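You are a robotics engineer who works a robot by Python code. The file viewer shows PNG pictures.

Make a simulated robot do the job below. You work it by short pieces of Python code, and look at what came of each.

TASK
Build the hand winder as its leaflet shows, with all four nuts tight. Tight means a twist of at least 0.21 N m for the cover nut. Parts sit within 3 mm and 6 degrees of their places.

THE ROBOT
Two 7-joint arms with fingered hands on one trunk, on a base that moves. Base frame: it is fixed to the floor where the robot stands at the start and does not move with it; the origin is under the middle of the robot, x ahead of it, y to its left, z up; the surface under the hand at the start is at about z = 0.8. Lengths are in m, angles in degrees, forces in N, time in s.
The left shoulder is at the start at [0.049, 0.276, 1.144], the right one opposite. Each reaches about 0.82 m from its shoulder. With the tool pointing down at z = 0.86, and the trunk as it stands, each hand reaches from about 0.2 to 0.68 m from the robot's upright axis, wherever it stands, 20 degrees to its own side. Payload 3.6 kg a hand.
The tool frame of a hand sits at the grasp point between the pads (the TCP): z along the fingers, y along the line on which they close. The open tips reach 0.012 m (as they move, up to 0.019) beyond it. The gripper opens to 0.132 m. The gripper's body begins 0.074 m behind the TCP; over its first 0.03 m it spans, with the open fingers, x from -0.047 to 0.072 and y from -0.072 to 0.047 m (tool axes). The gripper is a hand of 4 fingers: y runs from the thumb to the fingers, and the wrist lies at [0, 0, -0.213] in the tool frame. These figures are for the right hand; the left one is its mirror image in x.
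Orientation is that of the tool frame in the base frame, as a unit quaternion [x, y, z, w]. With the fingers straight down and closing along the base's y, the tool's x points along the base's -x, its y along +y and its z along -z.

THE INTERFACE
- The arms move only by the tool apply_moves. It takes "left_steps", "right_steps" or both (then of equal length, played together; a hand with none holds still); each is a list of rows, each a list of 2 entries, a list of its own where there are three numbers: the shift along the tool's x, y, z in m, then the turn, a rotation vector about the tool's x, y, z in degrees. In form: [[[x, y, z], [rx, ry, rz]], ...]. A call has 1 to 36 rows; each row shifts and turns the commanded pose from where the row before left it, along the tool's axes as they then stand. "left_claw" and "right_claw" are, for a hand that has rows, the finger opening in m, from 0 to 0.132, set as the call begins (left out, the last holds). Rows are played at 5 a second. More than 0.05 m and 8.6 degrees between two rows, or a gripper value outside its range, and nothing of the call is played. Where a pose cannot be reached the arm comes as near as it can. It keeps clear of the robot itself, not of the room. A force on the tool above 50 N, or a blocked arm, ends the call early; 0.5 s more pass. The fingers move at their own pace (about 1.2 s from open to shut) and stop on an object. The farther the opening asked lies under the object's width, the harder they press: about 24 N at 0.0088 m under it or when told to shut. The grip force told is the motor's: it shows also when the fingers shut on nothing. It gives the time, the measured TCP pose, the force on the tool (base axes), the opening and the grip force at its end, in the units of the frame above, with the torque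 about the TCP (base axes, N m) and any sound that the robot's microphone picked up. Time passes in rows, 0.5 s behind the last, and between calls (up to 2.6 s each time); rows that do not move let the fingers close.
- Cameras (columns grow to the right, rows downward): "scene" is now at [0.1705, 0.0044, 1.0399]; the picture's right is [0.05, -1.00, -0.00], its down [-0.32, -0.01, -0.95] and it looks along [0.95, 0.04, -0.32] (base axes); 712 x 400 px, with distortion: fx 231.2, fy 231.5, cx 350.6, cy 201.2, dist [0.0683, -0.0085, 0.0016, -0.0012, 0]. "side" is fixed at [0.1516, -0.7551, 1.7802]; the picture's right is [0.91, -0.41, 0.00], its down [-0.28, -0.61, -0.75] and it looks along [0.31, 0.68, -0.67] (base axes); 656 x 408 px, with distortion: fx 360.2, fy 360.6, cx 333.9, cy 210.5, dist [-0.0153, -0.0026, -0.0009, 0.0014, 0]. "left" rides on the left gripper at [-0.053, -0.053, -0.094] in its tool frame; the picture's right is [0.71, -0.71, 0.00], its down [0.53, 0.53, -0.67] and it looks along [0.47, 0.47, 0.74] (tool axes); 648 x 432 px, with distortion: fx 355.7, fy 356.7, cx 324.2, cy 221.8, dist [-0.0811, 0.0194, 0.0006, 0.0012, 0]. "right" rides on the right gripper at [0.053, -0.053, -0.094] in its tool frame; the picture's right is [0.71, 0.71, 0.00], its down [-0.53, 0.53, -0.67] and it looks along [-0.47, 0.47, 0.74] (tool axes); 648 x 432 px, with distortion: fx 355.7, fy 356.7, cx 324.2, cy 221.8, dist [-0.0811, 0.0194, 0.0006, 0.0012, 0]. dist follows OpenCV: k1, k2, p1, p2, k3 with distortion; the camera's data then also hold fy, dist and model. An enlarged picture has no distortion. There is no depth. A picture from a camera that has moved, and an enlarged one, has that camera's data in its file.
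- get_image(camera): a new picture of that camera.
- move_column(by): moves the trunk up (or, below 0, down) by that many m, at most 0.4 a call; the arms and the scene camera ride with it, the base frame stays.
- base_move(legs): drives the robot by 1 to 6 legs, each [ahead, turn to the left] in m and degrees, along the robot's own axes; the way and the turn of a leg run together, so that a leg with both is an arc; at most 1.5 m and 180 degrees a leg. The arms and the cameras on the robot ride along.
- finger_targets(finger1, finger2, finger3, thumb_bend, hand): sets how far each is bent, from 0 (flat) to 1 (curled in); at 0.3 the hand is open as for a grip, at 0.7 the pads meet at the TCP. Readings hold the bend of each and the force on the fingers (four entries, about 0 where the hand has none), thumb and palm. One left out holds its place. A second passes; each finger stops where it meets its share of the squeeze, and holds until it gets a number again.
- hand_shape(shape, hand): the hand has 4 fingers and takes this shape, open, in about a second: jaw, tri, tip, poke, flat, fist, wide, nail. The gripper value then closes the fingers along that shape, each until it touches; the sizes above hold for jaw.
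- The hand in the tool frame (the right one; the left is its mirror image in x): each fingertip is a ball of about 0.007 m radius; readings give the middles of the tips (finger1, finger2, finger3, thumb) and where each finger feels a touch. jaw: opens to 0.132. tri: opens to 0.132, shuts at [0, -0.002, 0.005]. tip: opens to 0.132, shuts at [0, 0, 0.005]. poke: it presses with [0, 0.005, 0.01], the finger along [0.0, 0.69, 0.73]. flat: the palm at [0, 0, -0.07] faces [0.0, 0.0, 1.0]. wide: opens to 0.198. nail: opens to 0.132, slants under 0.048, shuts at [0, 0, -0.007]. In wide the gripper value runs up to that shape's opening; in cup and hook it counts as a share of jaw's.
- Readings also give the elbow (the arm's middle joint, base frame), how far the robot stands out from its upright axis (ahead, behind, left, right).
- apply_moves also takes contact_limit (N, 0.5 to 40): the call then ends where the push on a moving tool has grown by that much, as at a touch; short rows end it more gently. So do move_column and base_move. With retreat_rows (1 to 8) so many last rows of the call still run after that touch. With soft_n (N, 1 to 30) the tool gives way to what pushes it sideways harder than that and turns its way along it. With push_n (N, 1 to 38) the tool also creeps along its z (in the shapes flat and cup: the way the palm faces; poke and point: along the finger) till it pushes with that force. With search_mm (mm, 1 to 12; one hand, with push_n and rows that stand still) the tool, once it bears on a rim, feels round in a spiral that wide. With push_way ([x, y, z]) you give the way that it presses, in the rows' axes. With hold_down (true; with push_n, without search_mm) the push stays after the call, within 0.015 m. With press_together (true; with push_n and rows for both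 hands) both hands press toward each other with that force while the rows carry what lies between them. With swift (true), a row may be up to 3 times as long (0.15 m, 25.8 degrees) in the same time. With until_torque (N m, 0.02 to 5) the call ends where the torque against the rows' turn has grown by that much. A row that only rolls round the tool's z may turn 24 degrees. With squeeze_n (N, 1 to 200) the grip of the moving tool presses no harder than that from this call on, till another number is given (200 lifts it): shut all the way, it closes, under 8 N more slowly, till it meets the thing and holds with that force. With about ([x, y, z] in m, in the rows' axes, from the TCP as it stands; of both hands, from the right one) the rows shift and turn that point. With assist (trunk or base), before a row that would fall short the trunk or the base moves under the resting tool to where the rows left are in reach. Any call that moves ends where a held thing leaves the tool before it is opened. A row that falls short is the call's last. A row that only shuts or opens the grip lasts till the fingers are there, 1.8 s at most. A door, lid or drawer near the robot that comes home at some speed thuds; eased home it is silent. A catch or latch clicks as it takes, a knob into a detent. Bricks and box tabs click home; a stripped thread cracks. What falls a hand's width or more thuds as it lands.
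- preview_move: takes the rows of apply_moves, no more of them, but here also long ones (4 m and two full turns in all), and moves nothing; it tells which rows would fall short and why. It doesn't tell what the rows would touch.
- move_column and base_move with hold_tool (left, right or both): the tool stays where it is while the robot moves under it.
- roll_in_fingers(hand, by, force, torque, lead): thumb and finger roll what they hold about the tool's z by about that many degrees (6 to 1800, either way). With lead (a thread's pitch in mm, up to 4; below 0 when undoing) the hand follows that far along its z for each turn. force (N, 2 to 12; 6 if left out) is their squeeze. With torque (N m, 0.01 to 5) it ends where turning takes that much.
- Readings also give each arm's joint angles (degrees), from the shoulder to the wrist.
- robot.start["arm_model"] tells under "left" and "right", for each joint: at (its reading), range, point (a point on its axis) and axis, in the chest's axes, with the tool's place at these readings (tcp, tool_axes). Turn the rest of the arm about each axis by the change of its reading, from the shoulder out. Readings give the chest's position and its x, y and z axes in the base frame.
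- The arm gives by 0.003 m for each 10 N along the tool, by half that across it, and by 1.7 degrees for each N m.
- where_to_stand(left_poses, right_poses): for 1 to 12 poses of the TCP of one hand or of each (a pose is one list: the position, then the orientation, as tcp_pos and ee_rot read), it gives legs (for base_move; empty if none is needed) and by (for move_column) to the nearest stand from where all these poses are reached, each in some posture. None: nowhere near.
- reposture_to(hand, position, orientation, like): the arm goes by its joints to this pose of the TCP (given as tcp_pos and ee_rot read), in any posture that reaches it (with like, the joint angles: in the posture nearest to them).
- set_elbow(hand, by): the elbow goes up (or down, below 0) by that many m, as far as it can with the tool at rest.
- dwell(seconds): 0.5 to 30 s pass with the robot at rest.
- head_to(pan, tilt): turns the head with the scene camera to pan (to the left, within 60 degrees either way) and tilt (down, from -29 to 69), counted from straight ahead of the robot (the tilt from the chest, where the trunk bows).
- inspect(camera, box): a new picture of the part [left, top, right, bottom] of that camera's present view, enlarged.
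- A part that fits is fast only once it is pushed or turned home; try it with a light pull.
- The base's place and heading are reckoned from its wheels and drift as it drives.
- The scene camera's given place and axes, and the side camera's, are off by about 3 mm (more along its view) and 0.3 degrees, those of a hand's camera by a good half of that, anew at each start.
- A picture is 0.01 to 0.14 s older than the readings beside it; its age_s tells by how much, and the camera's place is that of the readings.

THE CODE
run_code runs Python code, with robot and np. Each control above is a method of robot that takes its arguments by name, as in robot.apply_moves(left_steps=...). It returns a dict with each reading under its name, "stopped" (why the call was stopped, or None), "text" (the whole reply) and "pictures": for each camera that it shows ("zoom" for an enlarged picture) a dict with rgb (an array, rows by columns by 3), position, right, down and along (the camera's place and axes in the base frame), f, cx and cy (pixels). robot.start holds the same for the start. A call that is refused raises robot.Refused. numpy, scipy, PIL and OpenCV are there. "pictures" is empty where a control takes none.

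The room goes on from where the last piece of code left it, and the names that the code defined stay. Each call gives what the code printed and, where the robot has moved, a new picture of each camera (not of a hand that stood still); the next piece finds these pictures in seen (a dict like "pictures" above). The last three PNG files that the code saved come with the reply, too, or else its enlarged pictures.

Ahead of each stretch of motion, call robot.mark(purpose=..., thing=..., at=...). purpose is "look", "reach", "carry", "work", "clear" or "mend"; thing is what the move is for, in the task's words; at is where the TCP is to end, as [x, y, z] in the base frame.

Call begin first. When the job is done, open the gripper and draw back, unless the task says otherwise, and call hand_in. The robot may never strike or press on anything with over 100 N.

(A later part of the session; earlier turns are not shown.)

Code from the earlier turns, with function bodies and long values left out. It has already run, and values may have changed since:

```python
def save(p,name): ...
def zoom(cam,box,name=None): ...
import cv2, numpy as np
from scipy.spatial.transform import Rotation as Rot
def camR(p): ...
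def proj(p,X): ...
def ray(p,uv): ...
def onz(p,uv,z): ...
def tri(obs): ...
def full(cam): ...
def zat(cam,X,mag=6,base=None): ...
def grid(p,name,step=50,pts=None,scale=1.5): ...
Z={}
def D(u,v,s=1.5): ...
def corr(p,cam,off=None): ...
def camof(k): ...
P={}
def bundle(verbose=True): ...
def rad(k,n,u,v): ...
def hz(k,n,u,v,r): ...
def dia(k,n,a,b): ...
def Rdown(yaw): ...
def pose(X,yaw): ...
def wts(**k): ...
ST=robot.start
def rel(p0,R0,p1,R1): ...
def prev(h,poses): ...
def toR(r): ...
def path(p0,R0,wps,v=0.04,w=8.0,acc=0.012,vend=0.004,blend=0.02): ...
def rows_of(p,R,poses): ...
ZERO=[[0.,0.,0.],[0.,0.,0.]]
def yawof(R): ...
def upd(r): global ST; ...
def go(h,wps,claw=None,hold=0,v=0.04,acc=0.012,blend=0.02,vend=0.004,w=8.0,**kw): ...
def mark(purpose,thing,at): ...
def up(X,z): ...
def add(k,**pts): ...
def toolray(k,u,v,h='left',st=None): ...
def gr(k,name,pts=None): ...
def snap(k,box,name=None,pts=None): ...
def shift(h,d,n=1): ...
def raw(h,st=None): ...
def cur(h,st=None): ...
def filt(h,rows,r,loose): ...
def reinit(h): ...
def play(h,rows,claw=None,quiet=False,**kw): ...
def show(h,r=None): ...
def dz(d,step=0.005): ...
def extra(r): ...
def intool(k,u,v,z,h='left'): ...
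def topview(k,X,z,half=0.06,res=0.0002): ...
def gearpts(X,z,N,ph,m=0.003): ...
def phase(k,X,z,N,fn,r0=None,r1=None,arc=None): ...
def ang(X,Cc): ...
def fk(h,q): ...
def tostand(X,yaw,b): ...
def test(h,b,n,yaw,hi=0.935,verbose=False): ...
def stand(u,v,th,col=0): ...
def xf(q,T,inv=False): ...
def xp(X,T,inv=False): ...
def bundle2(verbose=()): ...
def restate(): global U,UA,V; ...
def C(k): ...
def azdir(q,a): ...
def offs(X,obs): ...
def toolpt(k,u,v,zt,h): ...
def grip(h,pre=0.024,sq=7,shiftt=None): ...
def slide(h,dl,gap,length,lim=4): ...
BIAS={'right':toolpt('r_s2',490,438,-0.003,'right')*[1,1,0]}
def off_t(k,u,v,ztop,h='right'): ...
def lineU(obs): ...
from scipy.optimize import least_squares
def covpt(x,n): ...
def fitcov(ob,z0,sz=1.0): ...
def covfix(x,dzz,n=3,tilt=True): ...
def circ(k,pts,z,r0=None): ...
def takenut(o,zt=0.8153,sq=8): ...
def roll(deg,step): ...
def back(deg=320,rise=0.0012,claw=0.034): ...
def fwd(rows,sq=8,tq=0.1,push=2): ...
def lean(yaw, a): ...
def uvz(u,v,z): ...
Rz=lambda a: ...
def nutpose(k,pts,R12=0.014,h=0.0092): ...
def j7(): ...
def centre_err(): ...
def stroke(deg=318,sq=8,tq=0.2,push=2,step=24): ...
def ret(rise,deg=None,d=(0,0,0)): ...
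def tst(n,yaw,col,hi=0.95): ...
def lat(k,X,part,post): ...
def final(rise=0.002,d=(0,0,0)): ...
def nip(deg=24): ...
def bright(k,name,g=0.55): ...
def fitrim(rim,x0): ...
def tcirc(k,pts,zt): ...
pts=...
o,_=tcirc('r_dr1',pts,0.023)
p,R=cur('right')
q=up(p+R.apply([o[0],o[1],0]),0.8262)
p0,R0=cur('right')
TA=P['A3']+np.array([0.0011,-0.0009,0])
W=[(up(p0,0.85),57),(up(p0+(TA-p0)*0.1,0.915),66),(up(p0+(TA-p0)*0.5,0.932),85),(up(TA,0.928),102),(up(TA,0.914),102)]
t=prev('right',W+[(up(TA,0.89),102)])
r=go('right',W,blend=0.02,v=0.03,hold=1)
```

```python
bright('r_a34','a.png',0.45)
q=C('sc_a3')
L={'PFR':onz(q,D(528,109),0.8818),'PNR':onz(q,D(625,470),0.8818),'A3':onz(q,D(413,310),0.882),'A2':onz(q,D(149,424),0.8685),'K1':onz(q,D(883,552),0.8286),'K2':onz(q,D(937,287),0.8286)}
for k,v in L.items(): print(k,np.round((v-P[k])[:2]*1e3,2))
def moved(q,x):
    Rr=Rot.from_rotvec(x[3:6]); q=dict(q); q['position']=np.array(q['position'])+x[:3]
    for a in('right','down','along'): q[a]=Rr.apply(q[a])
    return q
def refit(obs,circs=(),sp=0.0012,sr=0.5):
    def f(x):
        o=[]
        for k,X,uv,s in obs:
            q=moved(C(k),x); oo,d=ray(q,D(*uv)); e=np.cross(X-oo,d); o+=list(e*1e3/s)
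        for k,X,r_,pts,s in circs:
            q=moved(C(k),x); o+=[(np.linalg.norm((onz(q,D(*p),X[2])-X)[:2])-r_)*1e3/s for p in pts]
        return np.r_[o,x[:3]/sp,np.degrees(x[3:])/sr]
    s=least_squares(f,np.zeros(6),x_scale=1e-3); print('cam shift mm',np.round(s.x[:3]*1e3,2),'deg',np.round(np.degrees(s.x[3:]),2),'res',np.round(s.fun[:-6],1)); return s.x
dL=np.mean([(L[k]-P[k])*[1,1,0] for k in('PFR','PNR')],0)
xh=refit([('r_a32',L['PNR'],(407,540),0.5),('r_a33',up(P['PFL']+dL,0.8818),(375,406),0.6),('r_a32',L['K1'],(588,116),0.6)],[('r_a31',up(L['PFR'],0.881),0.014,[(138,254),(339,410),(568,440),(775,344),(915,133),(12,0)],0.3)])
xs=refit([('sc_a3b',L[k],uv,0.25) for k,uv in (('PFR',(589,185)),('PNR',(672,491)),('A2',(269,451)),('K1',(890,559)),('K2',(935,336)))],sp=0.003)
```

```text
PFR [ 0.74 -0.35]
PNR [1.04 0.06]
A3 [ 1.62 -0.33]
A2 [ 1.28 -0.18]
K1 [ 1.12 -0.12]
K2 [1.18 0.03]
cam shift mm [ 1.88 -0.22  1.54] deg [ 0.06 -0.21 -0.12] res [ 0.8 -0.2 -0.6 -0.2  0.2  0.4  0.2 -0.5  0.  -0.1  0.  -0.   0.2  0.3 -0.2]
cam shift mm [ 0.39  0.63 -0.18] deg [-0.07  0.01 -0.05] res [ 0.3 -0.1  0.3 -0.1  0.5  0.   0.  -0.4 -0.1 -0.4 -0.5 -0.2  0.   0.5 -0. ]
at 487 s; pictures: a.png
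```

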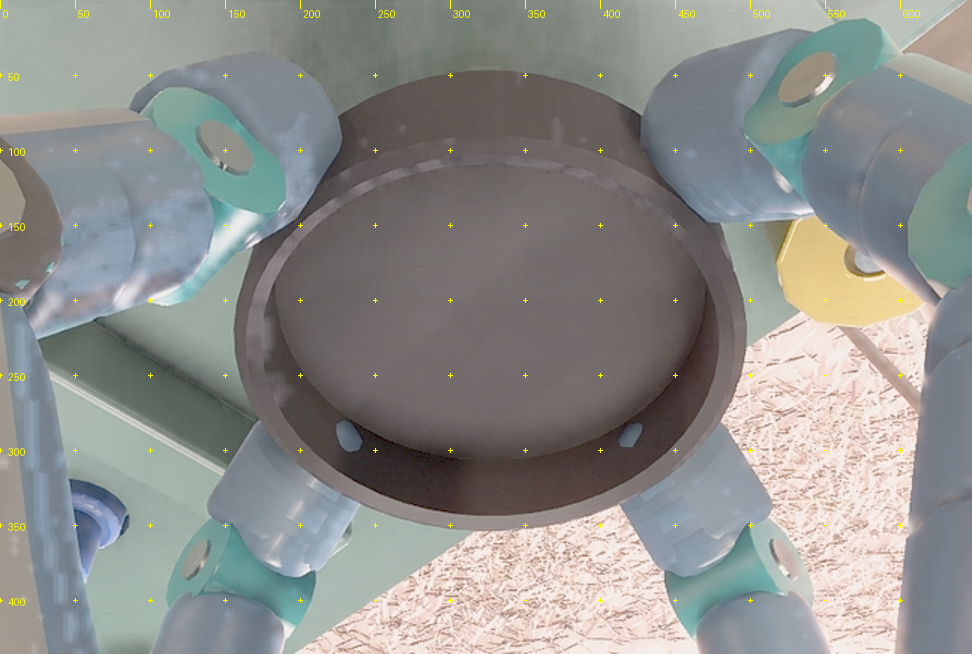

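```python
rp={'r_a34':(xh,[(234,335),(243,385),(268,432),(330,488),(410,521),(495,530),(580,517),(660,480),(718,425),(740,380),(746,335),(495,135),(410,148),(580,150)]),
    'sc_a3b':(xs,[(300,285),(305,248),(325,216),(440,158),(490,157),(540,172),(572,203),(581,245),(560,290),(520,326),(335,335),(310,312)])}
def f(x): return np.concatenate([[np.linalg.norm(onz(moved(C(k),c),D(*p),x[2])[:2]-x[:2])-x[3] for p in pts] for k,(c,pts) in rp.items()])*1e3
s=least_squares(f,[0.508,-0.079,0.916,0.028],x_scale=1e-3); print(np.round(s.x,4),np.round(s.fun,1))
print('drum - stub mm',(s.x[:2]-L['A3'][:2])*1e3)
for k,(c,pts) in rp.items():
    X=np.array([onz(moved(C(k),c),D(*p),s.x[2])[:2] for p in pts]); t=least_squares(lambda x:np.linalg.norm(X-x[:2],axis=1)-x[2],[0.5,-0.08,0.028]).x; print(k,(t[:2]-L['A3'][:2])*1e3,t[2])
dd=L['A3'][:2]-s.x[:2]
```

```text
[ 0.5063 -0.0785  0.9172  0.0281] [-0.  -0.1 -0.1 -0.1 -0.1 -0.2 -0.1  0.1  0.4  0.4  0.2  0.4  0.1  0.2  0.4  0.2 -0.1 -0.4 -0.2  0.1  0.  -0.1 -0.6 -0.6  0.   0.4]
drum - stub mm [-2.4031  0.8076]
r_a34 [-2.3714  0.5608] 0.02817871808702183
sc_a3b [-2.3538  1.0389] 0.027995511847228826
at 487 s; pictures: none, as the robot has not moved
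```

```python
r=play('right',shift('right',[dd[0],dd[1],-0.004],2)+shift('right',[0,0,-0.018],8),contact_limit=4)
print(r['right_touch'],[l for l in r['text'].split('\n') if 'click' in l or 'sound' in l])
snap('sc_a3c',[225,110,345,205]); bright('sc_a3c','b.png',0.7)
snap('r_a35',[200,90,450,310]); bright('r_a35','a.png')
```

```text
>> heard: snap
   >> stopped in row 10 (right hand): the force on the tool changed by as much as was asked; the commanded pose now lies on the row's line, as far along as the tool got
right t 489.7 read [ 0.5101 -0.0801  0.8945] est [ 0.5101 -0.0801  0.8945] yaw 101.6 zax [-0.0072  0.0007] F [0.2, -0.1, 2.9] M [-0.02, -0.01, 0.04] w 0.0514 grip 10.1 stopped: stopped in row 10 (right hand): the force on the tool changed by as much as was asked; the commanded pose now lies on the row's line, as far along as the tool got
   tips [[0.032, -0.0004, 0.0046], [-0.0009, 0.032, 0.005], [-0.0326, 0.0002, 0.0052], [0.0, -0.0315, 0.0046]] ff [8.5, 9.1, 8.6, 0.0, 9.3, 0.0] q [75.7, 37.1, -97.0, 109.4, -107.1, 66.1, 116.2]
[[0.0281, -0.0002, 0.0055], [-0.0004, 0.0287, 0.0057], [-0.0287, 0.0004, 0.005], [0.0001, -0.0271, 0.0062]] []
at 490 s; pictures: scene, right, side, b.png, a.png
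```

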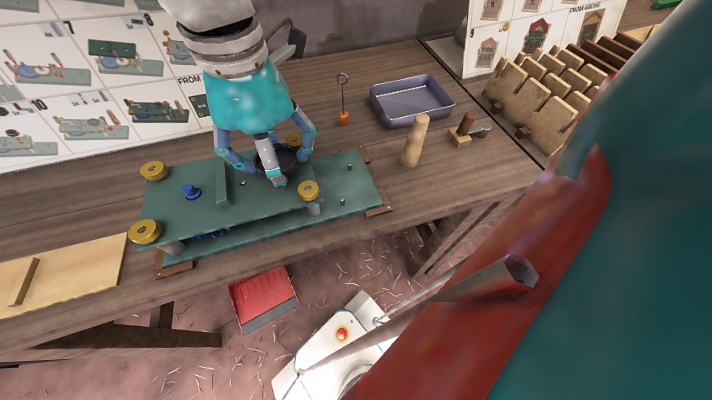

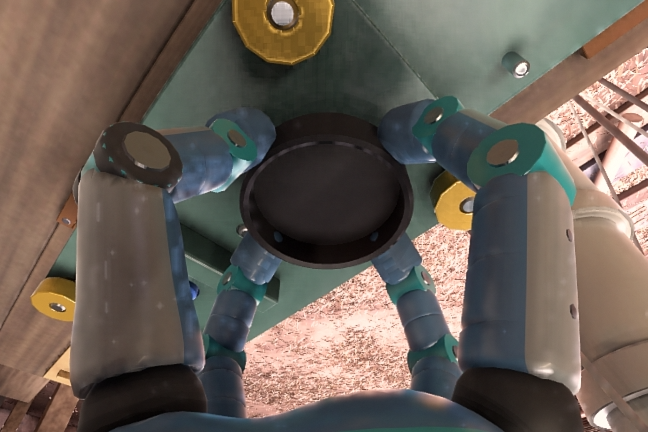

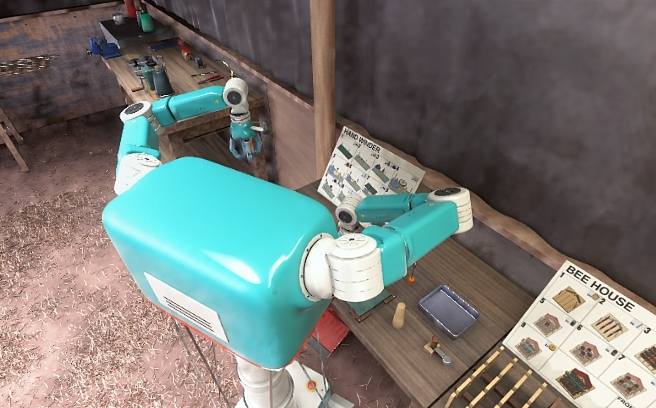

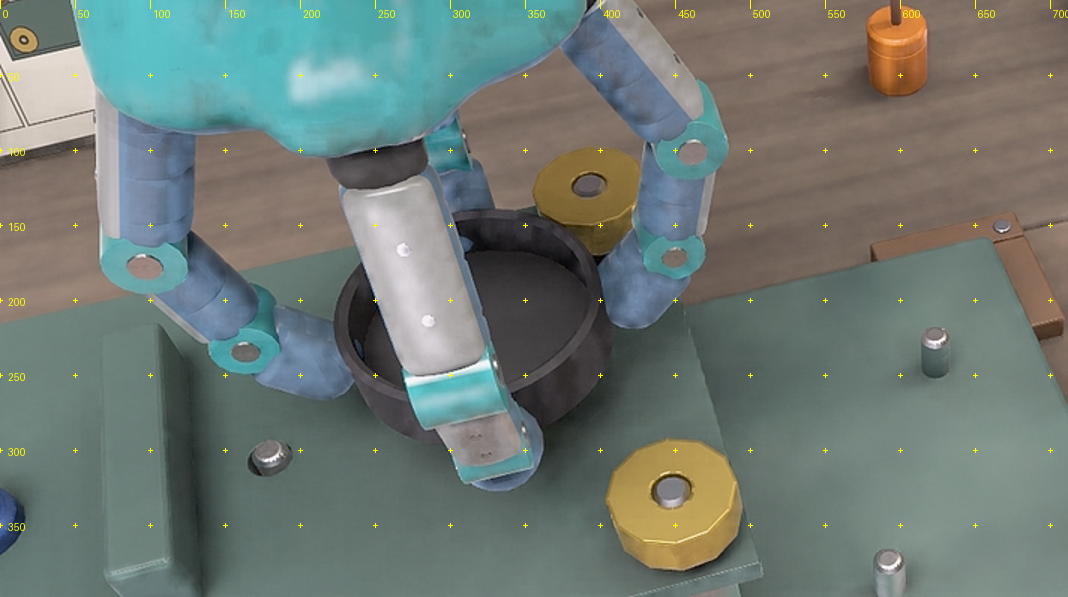

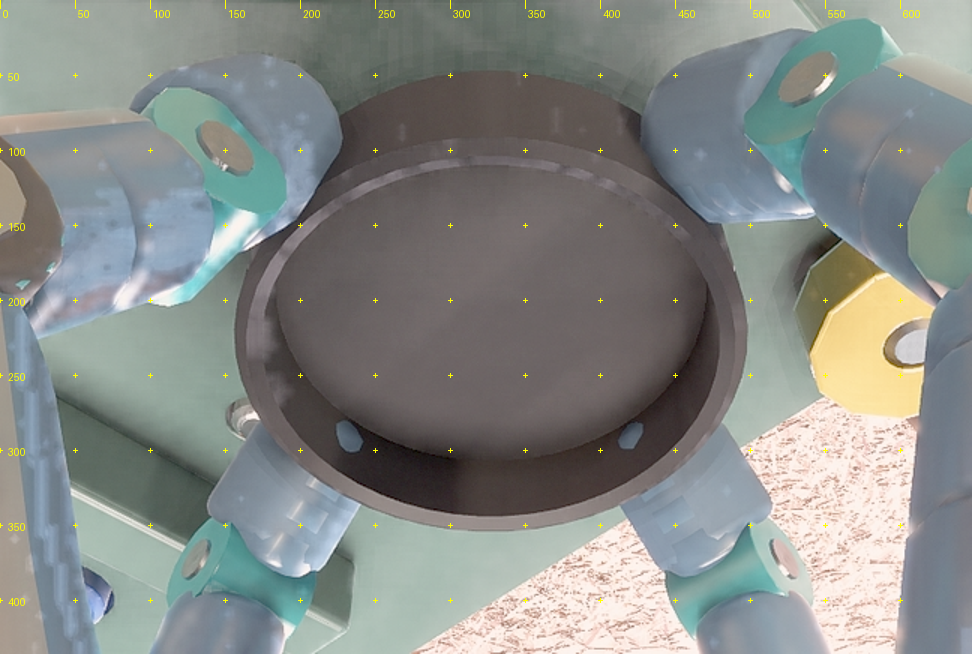

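```python
print([l for l in r['text'].split('\n') if 'snap' in l])
def drumz(k,pts,c):
    s=least_squares(lambda x:np.array([np.linalg.norm(onz(moved(C(k),c),D(*p),x[0])[:2]-L['A3'][:2])-0.0281 for p in pts])*1e3,[0.897],x_scale=1e-3); return round(s.x[0],4),np.round(s.fun,1)
xs=refit([('sc_a3c',L[k],uv,0.25) for k,uv in (('PFR',(589,185)),('PNR',(672,491)),('A2',(269,451)),('K1',(889,559)),('K2',(935,336)))],sp=0.003)
print(drumz('sc_a3c',[(334,322),(342,290),(360,264),(465,211),(510,210),(560,225),(592,255),(600,295),(580,340),(540,375),(375,385),(345,355)],xs))
mark('work','drum',up(TA,0.893))
r=play('right',dz(0.004,0.001),contact_limit=9)
snap('sc_a3d',[225,110,345,205]); bright('sc_a3d','b.png',0.7)
```

```text
['heard: snap']
cam shift mm [0.71 0.67 0.06] deg [-0.09  0.06 -0.02] res [ 0.3 -0.1  0.3 -0.3  0.5 -0.1  0.1 -0.2 -0.   0.1 -0.6  0.1 -0.2  0.4 -0.2]
(np.float64(0.8999), array([ 0.6,  0.3, -0. , -0.7, -0.7, -0.5, -0.3, -0.5, -0.9, -0.9, -0. ,  0.1]))
right t 490.7 read [ 0.5102 -0.0796  0.894 ] est [ 0.5101 -0.0799  0.8923] yaw 101.6 zax [-0.0072  0.0007] F [0.4, -0.9, 8.9] M [-0.06, 0.03, 0.01] w 0.0515 grip 9.6 stopped: None
   tips [[0.0323, 0.0002, 0.0037], [-0.0009, 0.032, 0.005], [-0.0326, 0.0002, 0.0052], [0.0, -0.0315, 0.0046]] ff [9.8, 10.4, 9.3, 0.1, 10.1, 0.0] q [75.6, 37.0, -97.0, 109.2, -107.2, 66.0, 116.1]
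at 491 s; pictures: scene, side, b.png
```

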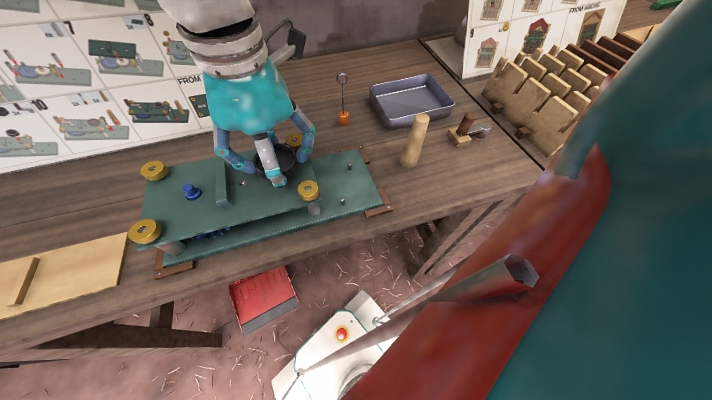

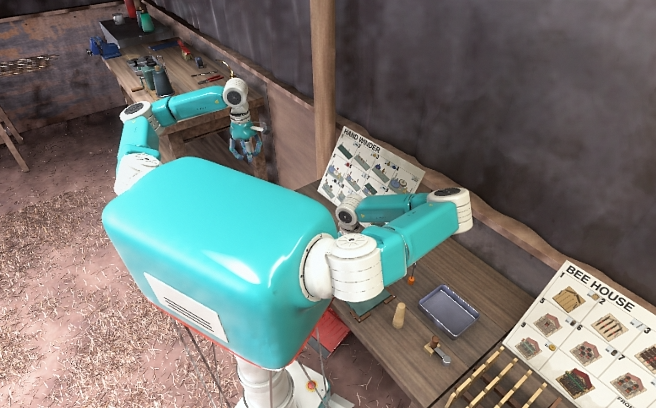

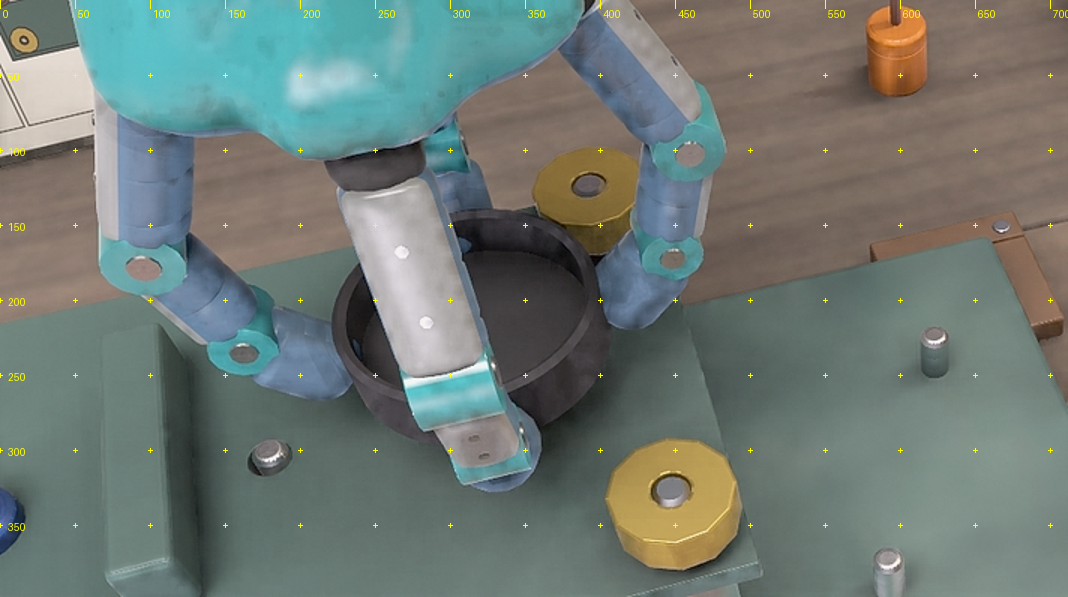

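```python
H=P['CRH']; ax=(P['CRK']-H)*[1,1,0]; ax/=np.linalg.norm(ax); ay=np.cross([0,0,1],ax)
def cf(X): return np.round([(X-H)@ax*1e3,(X-H)@ay*1e3,X[2]*1e3],1)
for uv in ((378,278),(518,418),(437,238),(570,373)): print('arm',cf(onz(C('sd_ck1'),D(*uv),0.8217)))
for uv in ((485,358),(680,306),(540,262),(632,240)): print('arm sc',cf(onz(C('sc_ck1'),D(*uv),0.8217)))
for uv in ((521,425),(652,445),(600,496),(570,375)): print('hub',np.linalg.norm(cf(onz(C('sd_ck1'),D(*uv),0.8227))[:2]))
for a,b in (((571,482),(543,436)),((379,482),(386,478)),((148,302),(259,291))): print('block',cf(tri([(C('sc_lo4'),D(*a)),(C('sc_ck1'),D(*b))])[0]))
for uv in ((820,90),(950,240),(1043,358)): print('rack foot line',cf(onz(C('sc_hi1'),D(*uv),0.803)))
for uv in ((875,218),(903,249),(748,68),(777,94)): print('feet',cf(onz(C('sc_hi1'),D(*uv),0.801)))
print('rack top',cf(tri([(C('sc_lo2'),D(1020,140)),(C('sc_hi1'),D(1030,20))])[0]))
print('arm z',[hz('sc_lo4','CRH',735,v,0.0105) for v in (398,425)])
```

```text
arm [ 43.5   6.9 821.7]
arm [  9.7   6.7 821.7]
arm [ 42.3  -8.1 821.7]
arm [  9.7  -7.7 821.7]
arm sc [ 41.5   5.4 821.7]
arm sc [  8.    4.9 821.7]
arm sc [ 23.6  -9.2 821.7]
arm sc [  7.8  -9.1 821.7]
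hub 11.317243480636085
hub 12.09173271289107
hub 11.26454615153225
hub 11.520850663036997
block [ 36.2  18.1 815.8]
block [ 62.4  18.2 815.5]
block [ 63.3 -20.3 816.2]
rack foot line [-79.5 -39.4 803. ]
rack foot line [-80.6  37.5 803. ]
rack foot line [-78.5  90.2 803. ]
feet [-63.6  19.8 801. ]
feet [-64.5  35.  801. ]
feet [-62.1 -59.1 801. ]
feet [-64.9 -43.8 801. ]
rack top [-40.9   6.9 897.9]
arm z [np.float64(0.8222), np.float64(0.8181)]
at 491 s; pictures: none, as the robot has not moved
```

```python
X,e=tri([(C('sc_lo2'),D(968,228)),(C('sc_hi1'),D(975,112))]); print(cf(X),e)
X,e=tri([(C('sc_lo2'),D(1020,140)),(C('sc_hi1'),D(1030,20))]); print(cf(X),e)
Z['sd_rk']=zat('side',H-0.06*ax+[0,0,0.03],3.5); pts=[H+a*ax+b*ay+[0,0,z-H[2]] for a in(-0.08,) for b in(-0.04,0,0.04) for z in(0.801,0.85,0.9)]
gr('sd_rk','a.png',pts=pts)
Z['sc_rk']=zat('scene',H-0.06*ax+[0,0,0.03],3.5); gr('sc_rk','b.png',pts=pts)
```

```text
[-37.7  13.  867. ] [np.float64(23.8), np.float64(23.8)]
[-40.9   6.9 897.9] [np.float64(23.8), np.float64(23.8)]
at 491 s; pictures: a.png, b.png
```

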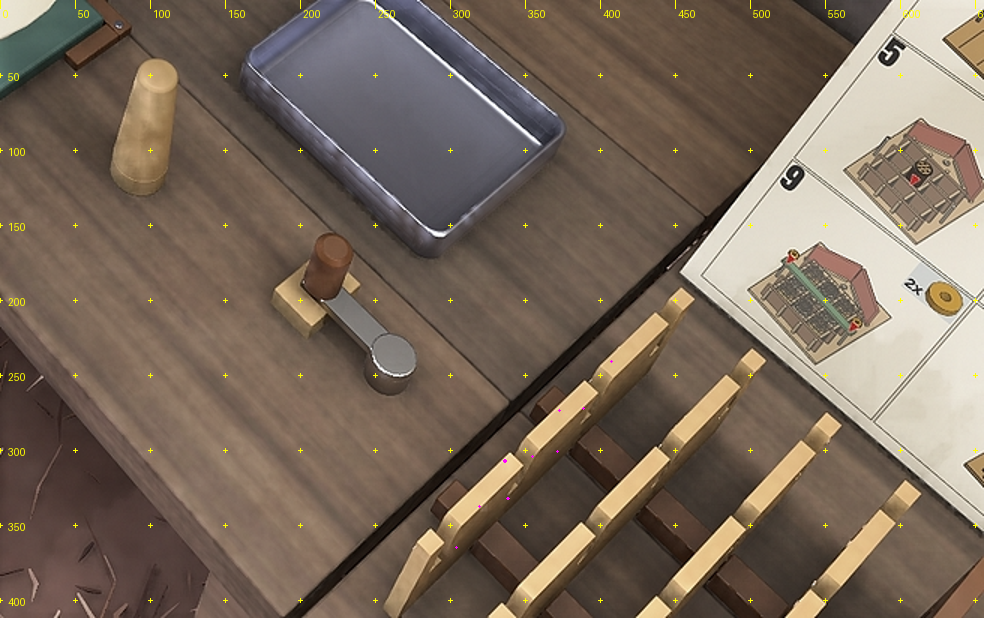

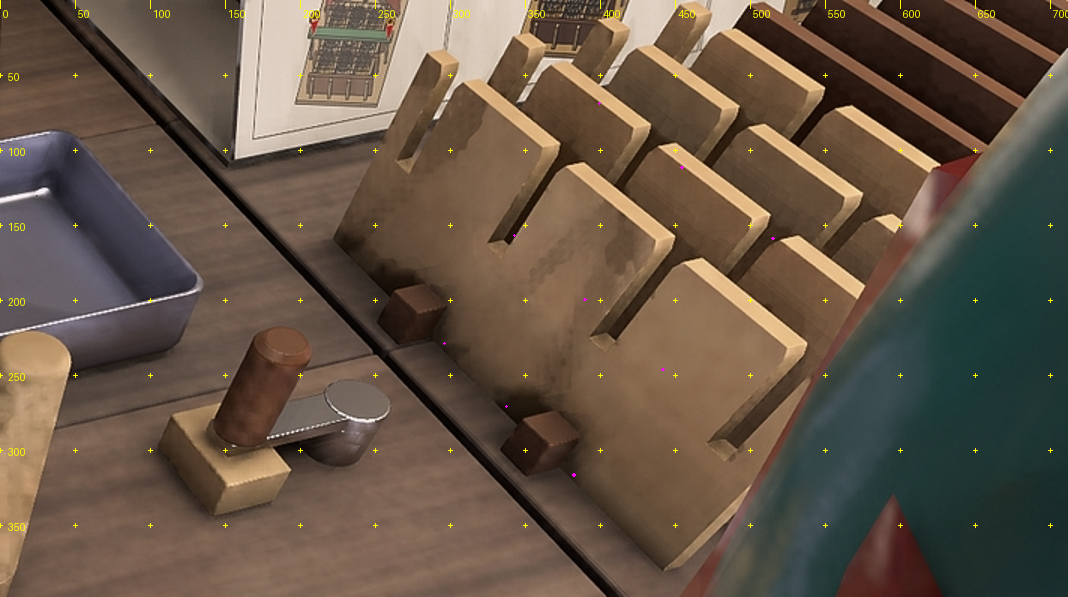

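```python
p0,R0=cur('right'); y0=yawof(R0)%360
Hg=H+np.array([0.0022,-0.0012,0]); YK=146.6
W=[(up(p0+(Hg-p0)*0.1,0.935),y0+3),(up(p0+(Hg-p0)*0.6,0.94),130),(up(Hg,0.92),YK),(up(Hg,0.846),YK)]
t=prev('right',[(up(p0,0.915),y0)]+W+[(up(Hg,0.815),YK)]); print(t)
if t.startswith('every'):
    mark('clear','drum',up(p0,0.915))
    play('right',[ZERO]+shift('right',[0,0,0.024],2),claw=0.066,quiet=True)
    mark('reach','crank',up(Hg,0.816))
    r=go('right',W,claw=0.04,blend=0.025,v=0.04,hold=1)
    snap('r_ck1',[220,70,430,280],'a.png',pts=[H,P['CRK']])
    snap('sc_dr3',[235,125,335,205]); bright('sc_dr3','b.png',0.7)
```

```text
every row is in reach
right fingertips at the last pose, as now bent (base frame): [[0.652, -0.474, 0.81], [0.608, -0.483, 0.809], [0.598, -0.438, 0.809], [0.642, -0.43, 0.809]]
right t 496.8 read [ 0.6256 -0.456   0.8453] est [ 0.6256 -0.4561  0.8455] yaw 146.9 zax [0.0036 0.0052] F [-0.8, 0.1, 0.9] M [0.0, 0.02, -0.03] w 0.0388 grip 0.0 stopped: None
   tips [[0.0266, -0.0004, 0.0058], [0.0002, 0.0259, 0.0054], [-0.0259, -0.0002, 0.0051], [-0.0003, -0.0262, 0.0052]] ff [0.0, 0.0, 0.0, 0.0, 0.0, 0.0] q [59.6, 93.5, -119.1, 118.8, -121.4, 31.6, 32.3]
at 497 s; pictures: scene, right, side, a.png, b.png
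```

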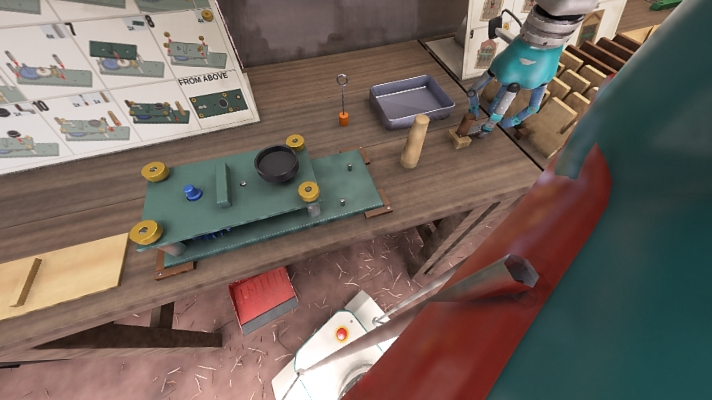

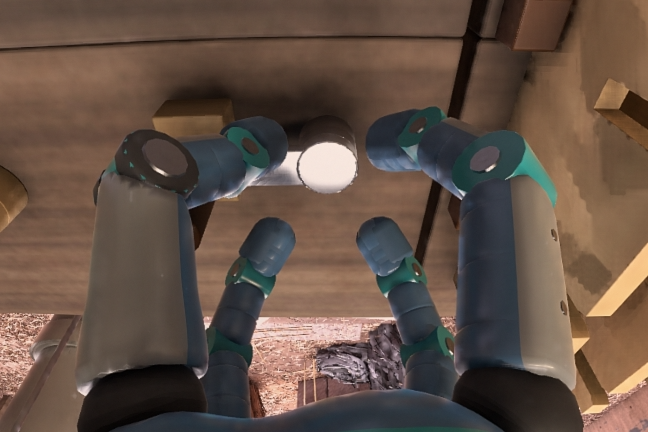

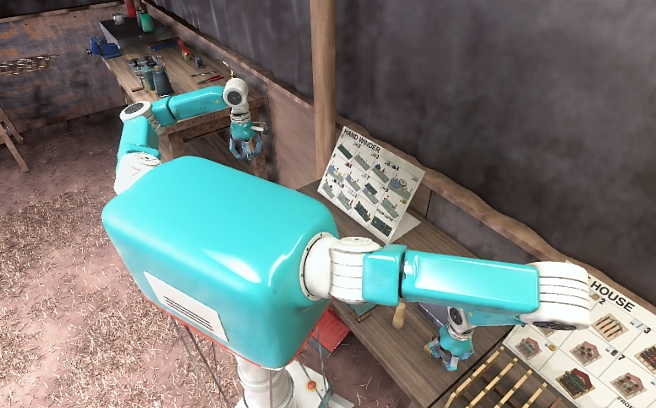

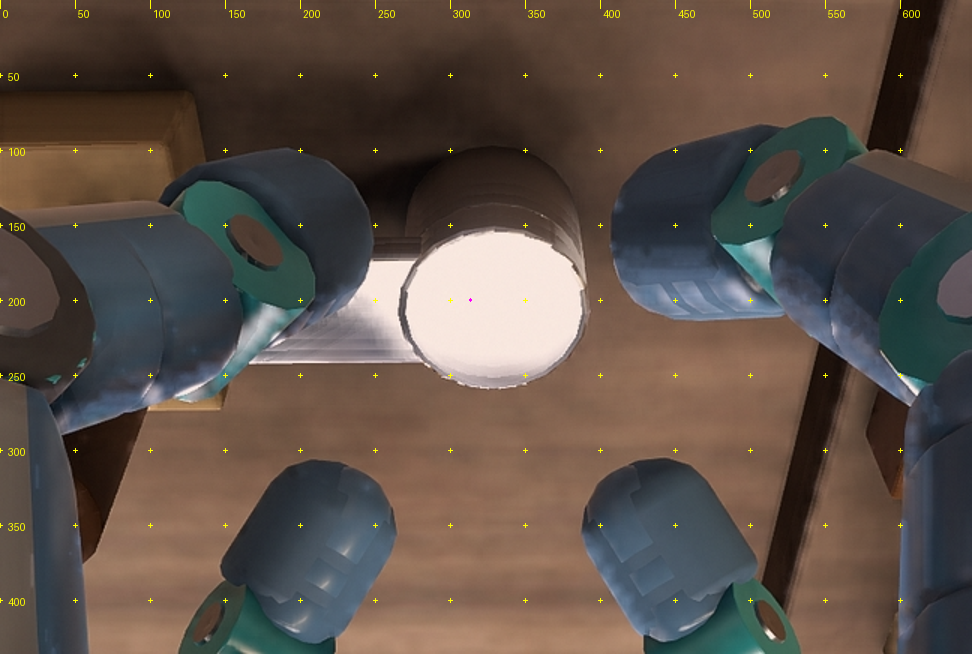

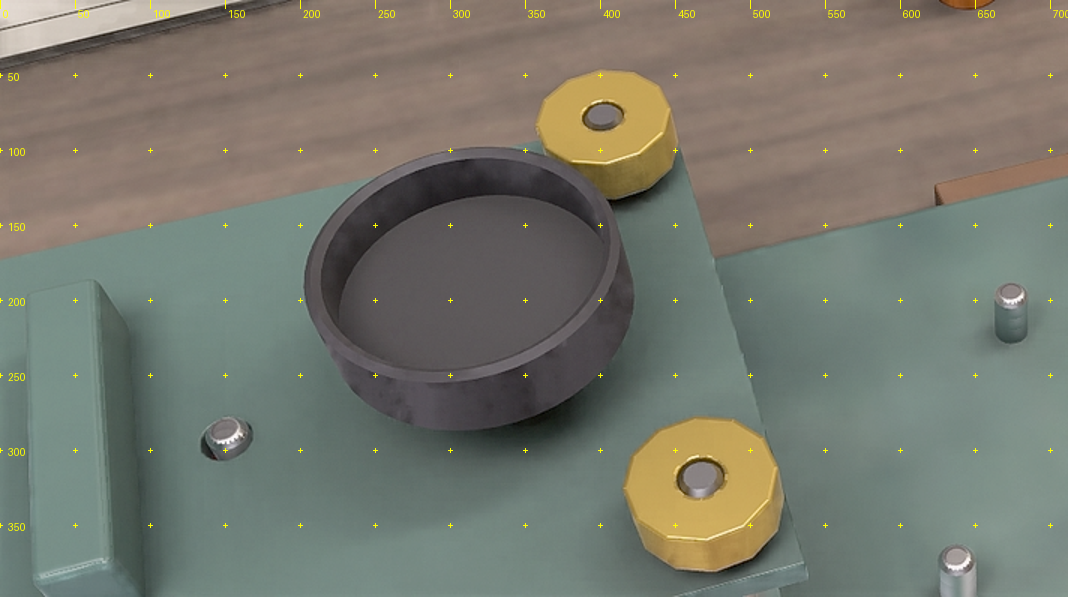

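```python
o,_=tcirc('r_ck1',[(399,305),(420,255),(493,229),(560,250),(586,310),(560,365),(493,388),(425,362)],cur('right')[0][2]-0.8225); print(o*1e3)
p,R=cur('right'); q=up(p+R.apply([o[0],o[1],0]),0.816)
go('right',[(up(q,p[2]-0.008),R),(q,R)],v=0.008,blend=0.006,contact_limit=3)
snap('r_ck2',[220,70,430,280],'b.png')
if not ST['stopped']:
    r=play('right',[ZERO]*5,claw=0,squeeze_n=12); print(r['right_touch'])
    snap('r_ck3',[220,70,430,280],'a.png')
```

```text
[-0.6349  1.3883 11.7631]
right t 498.4 read [ 0.6249 -0.4569  0.8167] est [ 0.6245 -0.4569  0.8163] yaw 146.9 zax [0.0036 0.0052] F [0.5, -0.2, 1.1] M [0.02, 0.0, 0.03] w 0.0388 grip 0.1 stopped: None
   tips [[0.0266, -0.0004, 0.0058], [0.0002, 0.0259, 0.0054], [-0.0259, -0.0002, 0.0051], [-0.0003, -0.0262, 0.0052]] ff [0.1, 0.1, 0.1, 0.0, 0.1, 0.0] q [55.0, 88.8, -117.8, 114.6, -125.4, 29.2, 36.6]
right t 500.1 read [ 0.6239 -0.4569  0.8157] est [ 0.6243 -0.4569  0.8161] yaw 146.9 zax [0.0055 0.0046] F [0.3, -0.3, 0.3] M [-0.05, 0.0, 0.0] w 0.0174 grip 11.8 stopped: None
   tips [[0.0162, -0.0002, 0.0051], [0.0002, 0.0183, 0.006], [-0.0165, -0.0001, 0.0051], [-0.0002, -0.0142, 0.0052]] ff [9.4, 13.0, 10.1, 0.0, 11.4, 0.1] q [55.0, 88.8, -117.8, 114.5, -125.4, 29.1, 36.5]
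[[0.0121, 0.0002, 0.0049], [0.0004, 0.0131, 0.0058], [-0.0122, 0.0008, 0.0044], [-0.0002, -0.0103, 0.0045]]
at 500 s; pictures: scene, right, side, b.png, a.png
```

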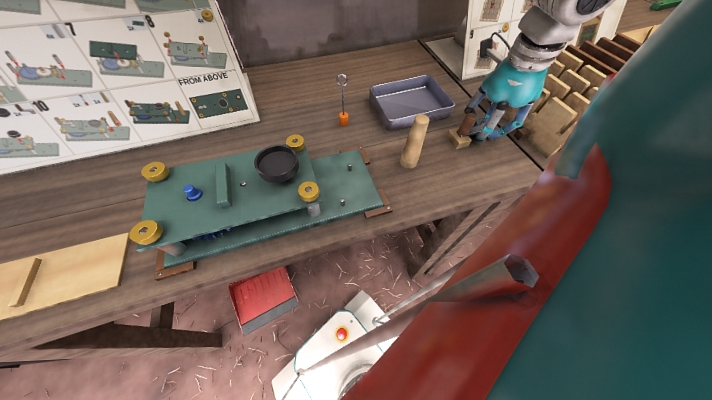

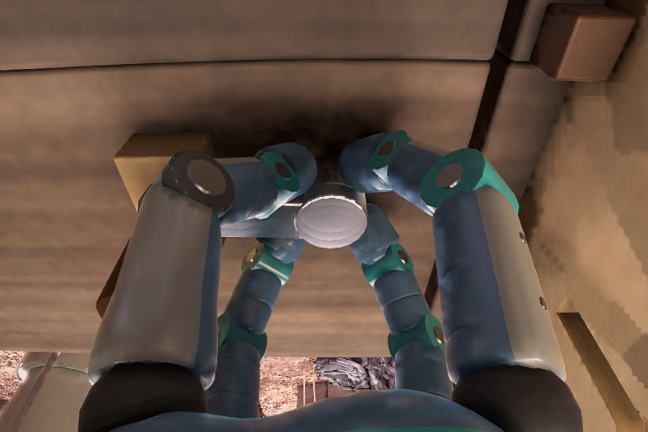

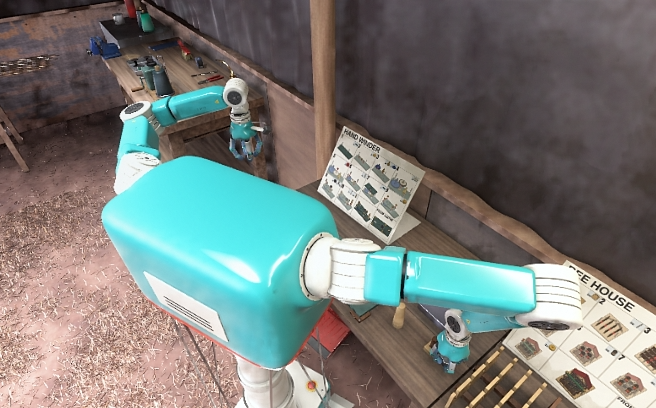

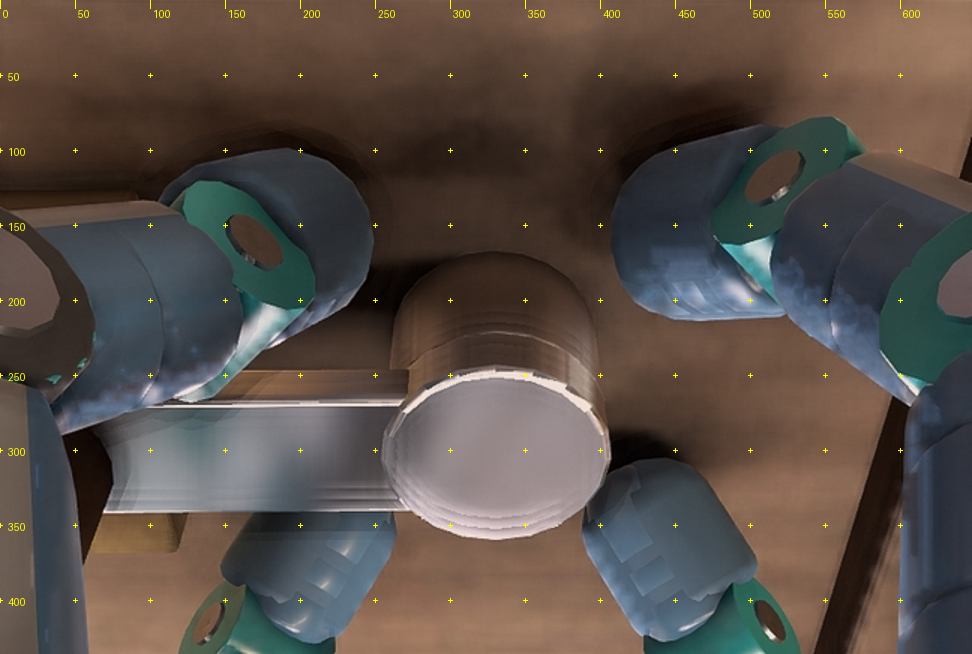

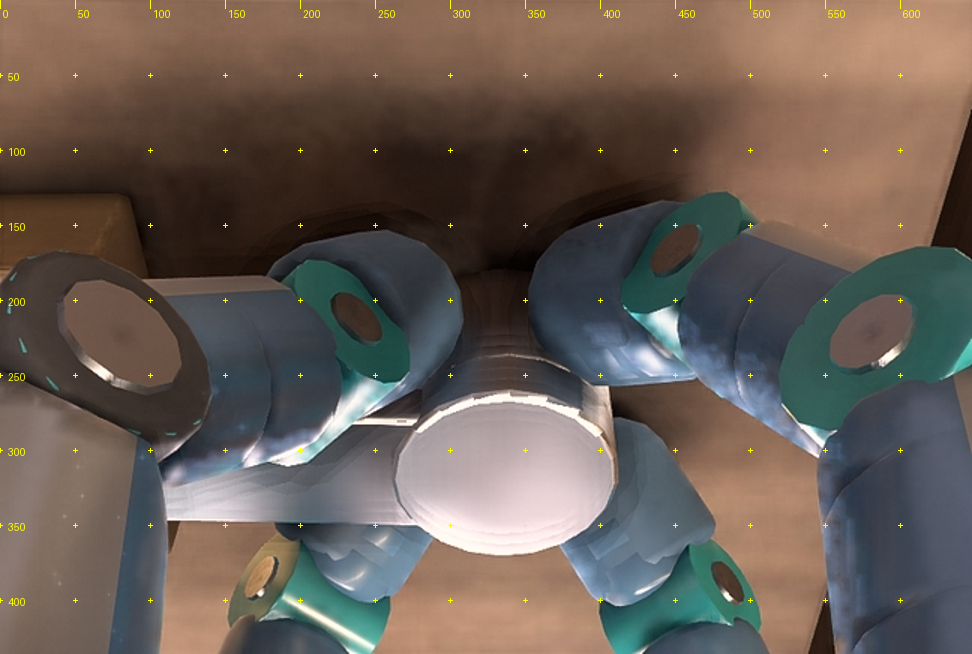

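```python
snap('r_ck4',[285,155,375,255]); bright('r_ck4','a.png',0.8)
Z['sc_ck4']=zat('scene',H+0.02*ax+[0,0,0.005],7); gr('sc_ck4','b.png',pts=[H,P['CRK']])
Z['sd_ck4']=zat('side',H+0.02*ax+[0,0,0.005],9); gr('sd_ck4','c.png',pts=[H,P['CRK']])
```

```text
at 500 s; pictures: a.png, b.png, c.png
```

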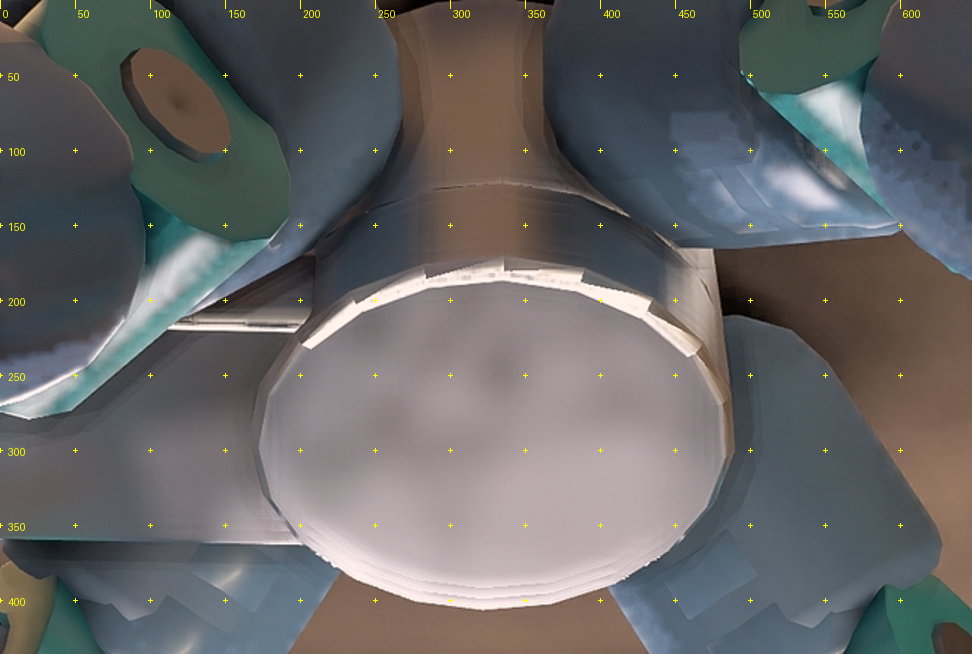

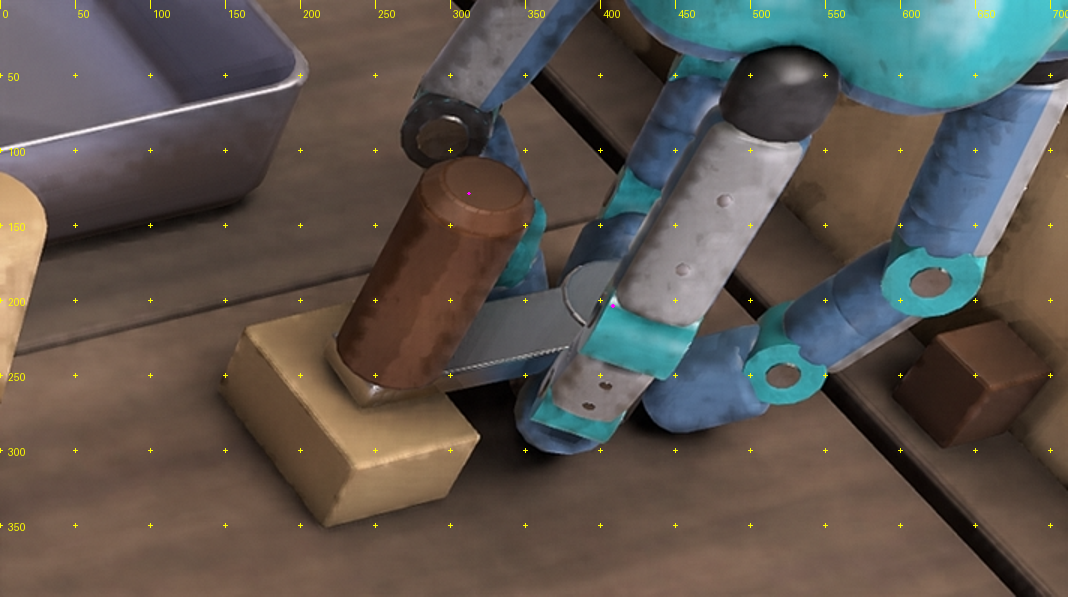

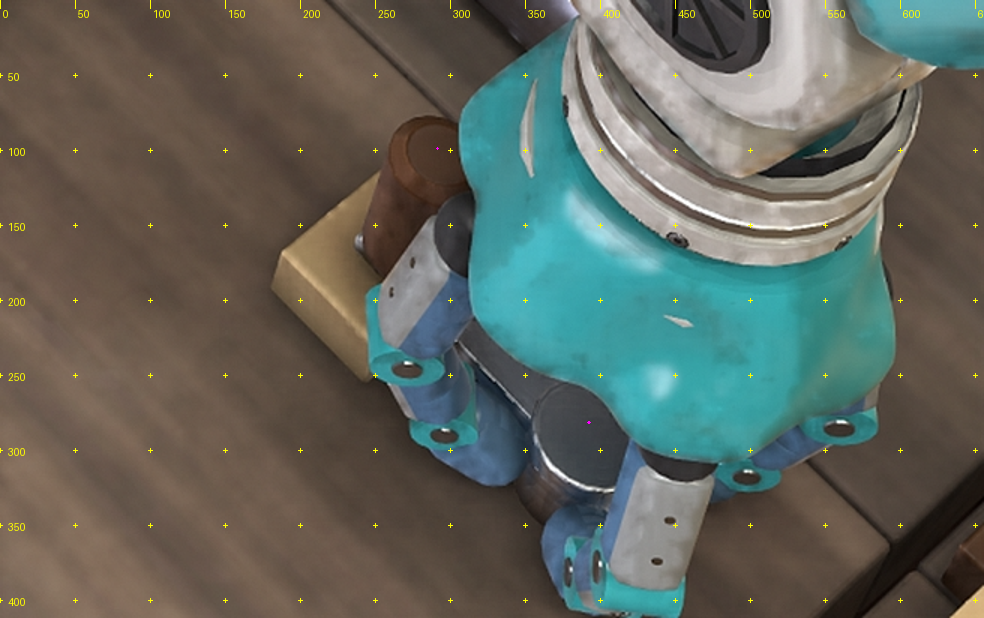

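```python
p0,R0=cur('right'); Rt=Rdown(148.8); OH=np.array([-0.0002,0.002,0])
TB=P['A1']+np.array([0.0012,-0.0009,0])-Rt.apply(OH)
snap('sc_a1',[120,150,240,250],'c.png',pts=[up(P['A1'],0.882),up(P['PFL'],0.8815),up(P['PNL'],0.8815)])
W=[(up(p0,0.86),R0),(up(p0+[-0.012,0.02,0],0.93),R0),(np.array([0.56,-0.25,0.94]),Rt),(up(TB-[-0.003,0.02,0],0.932),Rt),(up(TB,0.915),Rt),(up(TB,0.904),Rt)]
t=prev('right',W+[(up(TB,0.882),Rt)]); print(t)
if t.startswith('every'):
    mark('carry','crank',up(TB,0.885))
    r=go('right',W,blend=0.025,v=0.035,acc=0.008,hold=1)
    snap('r_ck5',[270,110,390,260]); bright('r_ck5','a.png',0.7)
    Z['sc_ck5']=zat('scene',up(P['A1'],0.89),6); gr('sc_ck5','b.png',pts=[up(P['A1'],z) for z in (0.8685,0.882,0.889,0.911)])
```

```text
every row is in reach
right fingertips at the last pose, as now bent (base frame): [[0.5, 0.028, 0.876], [0.477, 0.021, 0.875], [0.473, 0.045, 0.876], [0.494, 0.048, 0.876]]
right t 505.4 read [0.4864 0.0366 0.9019] est [0.4861 0.0364 0.9024] yaw 148.8 zax [ 0.0019 -0.0005] F [0.2, 0.6, 0.7] M [-0.03, -0.05, 0.01] w 0.0166 grip 11.9 stopped: None
   tips [[0.0172, 0.0002, 0.005], [0.0002, 0.0183, 0.006], [-0.0135, -0.0004, 0.0039], [-0.0001, -0.0129, 0.0049]] ff [13.2, 14.0, 9.4, 0.0, 9.4, 0.0] q [81.1, 17.6, -95.2, 84.2, -97.0, 66.8, 62.1]
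at 505 s; pictures: scene, right, side, c.png, a.png, b.png
```

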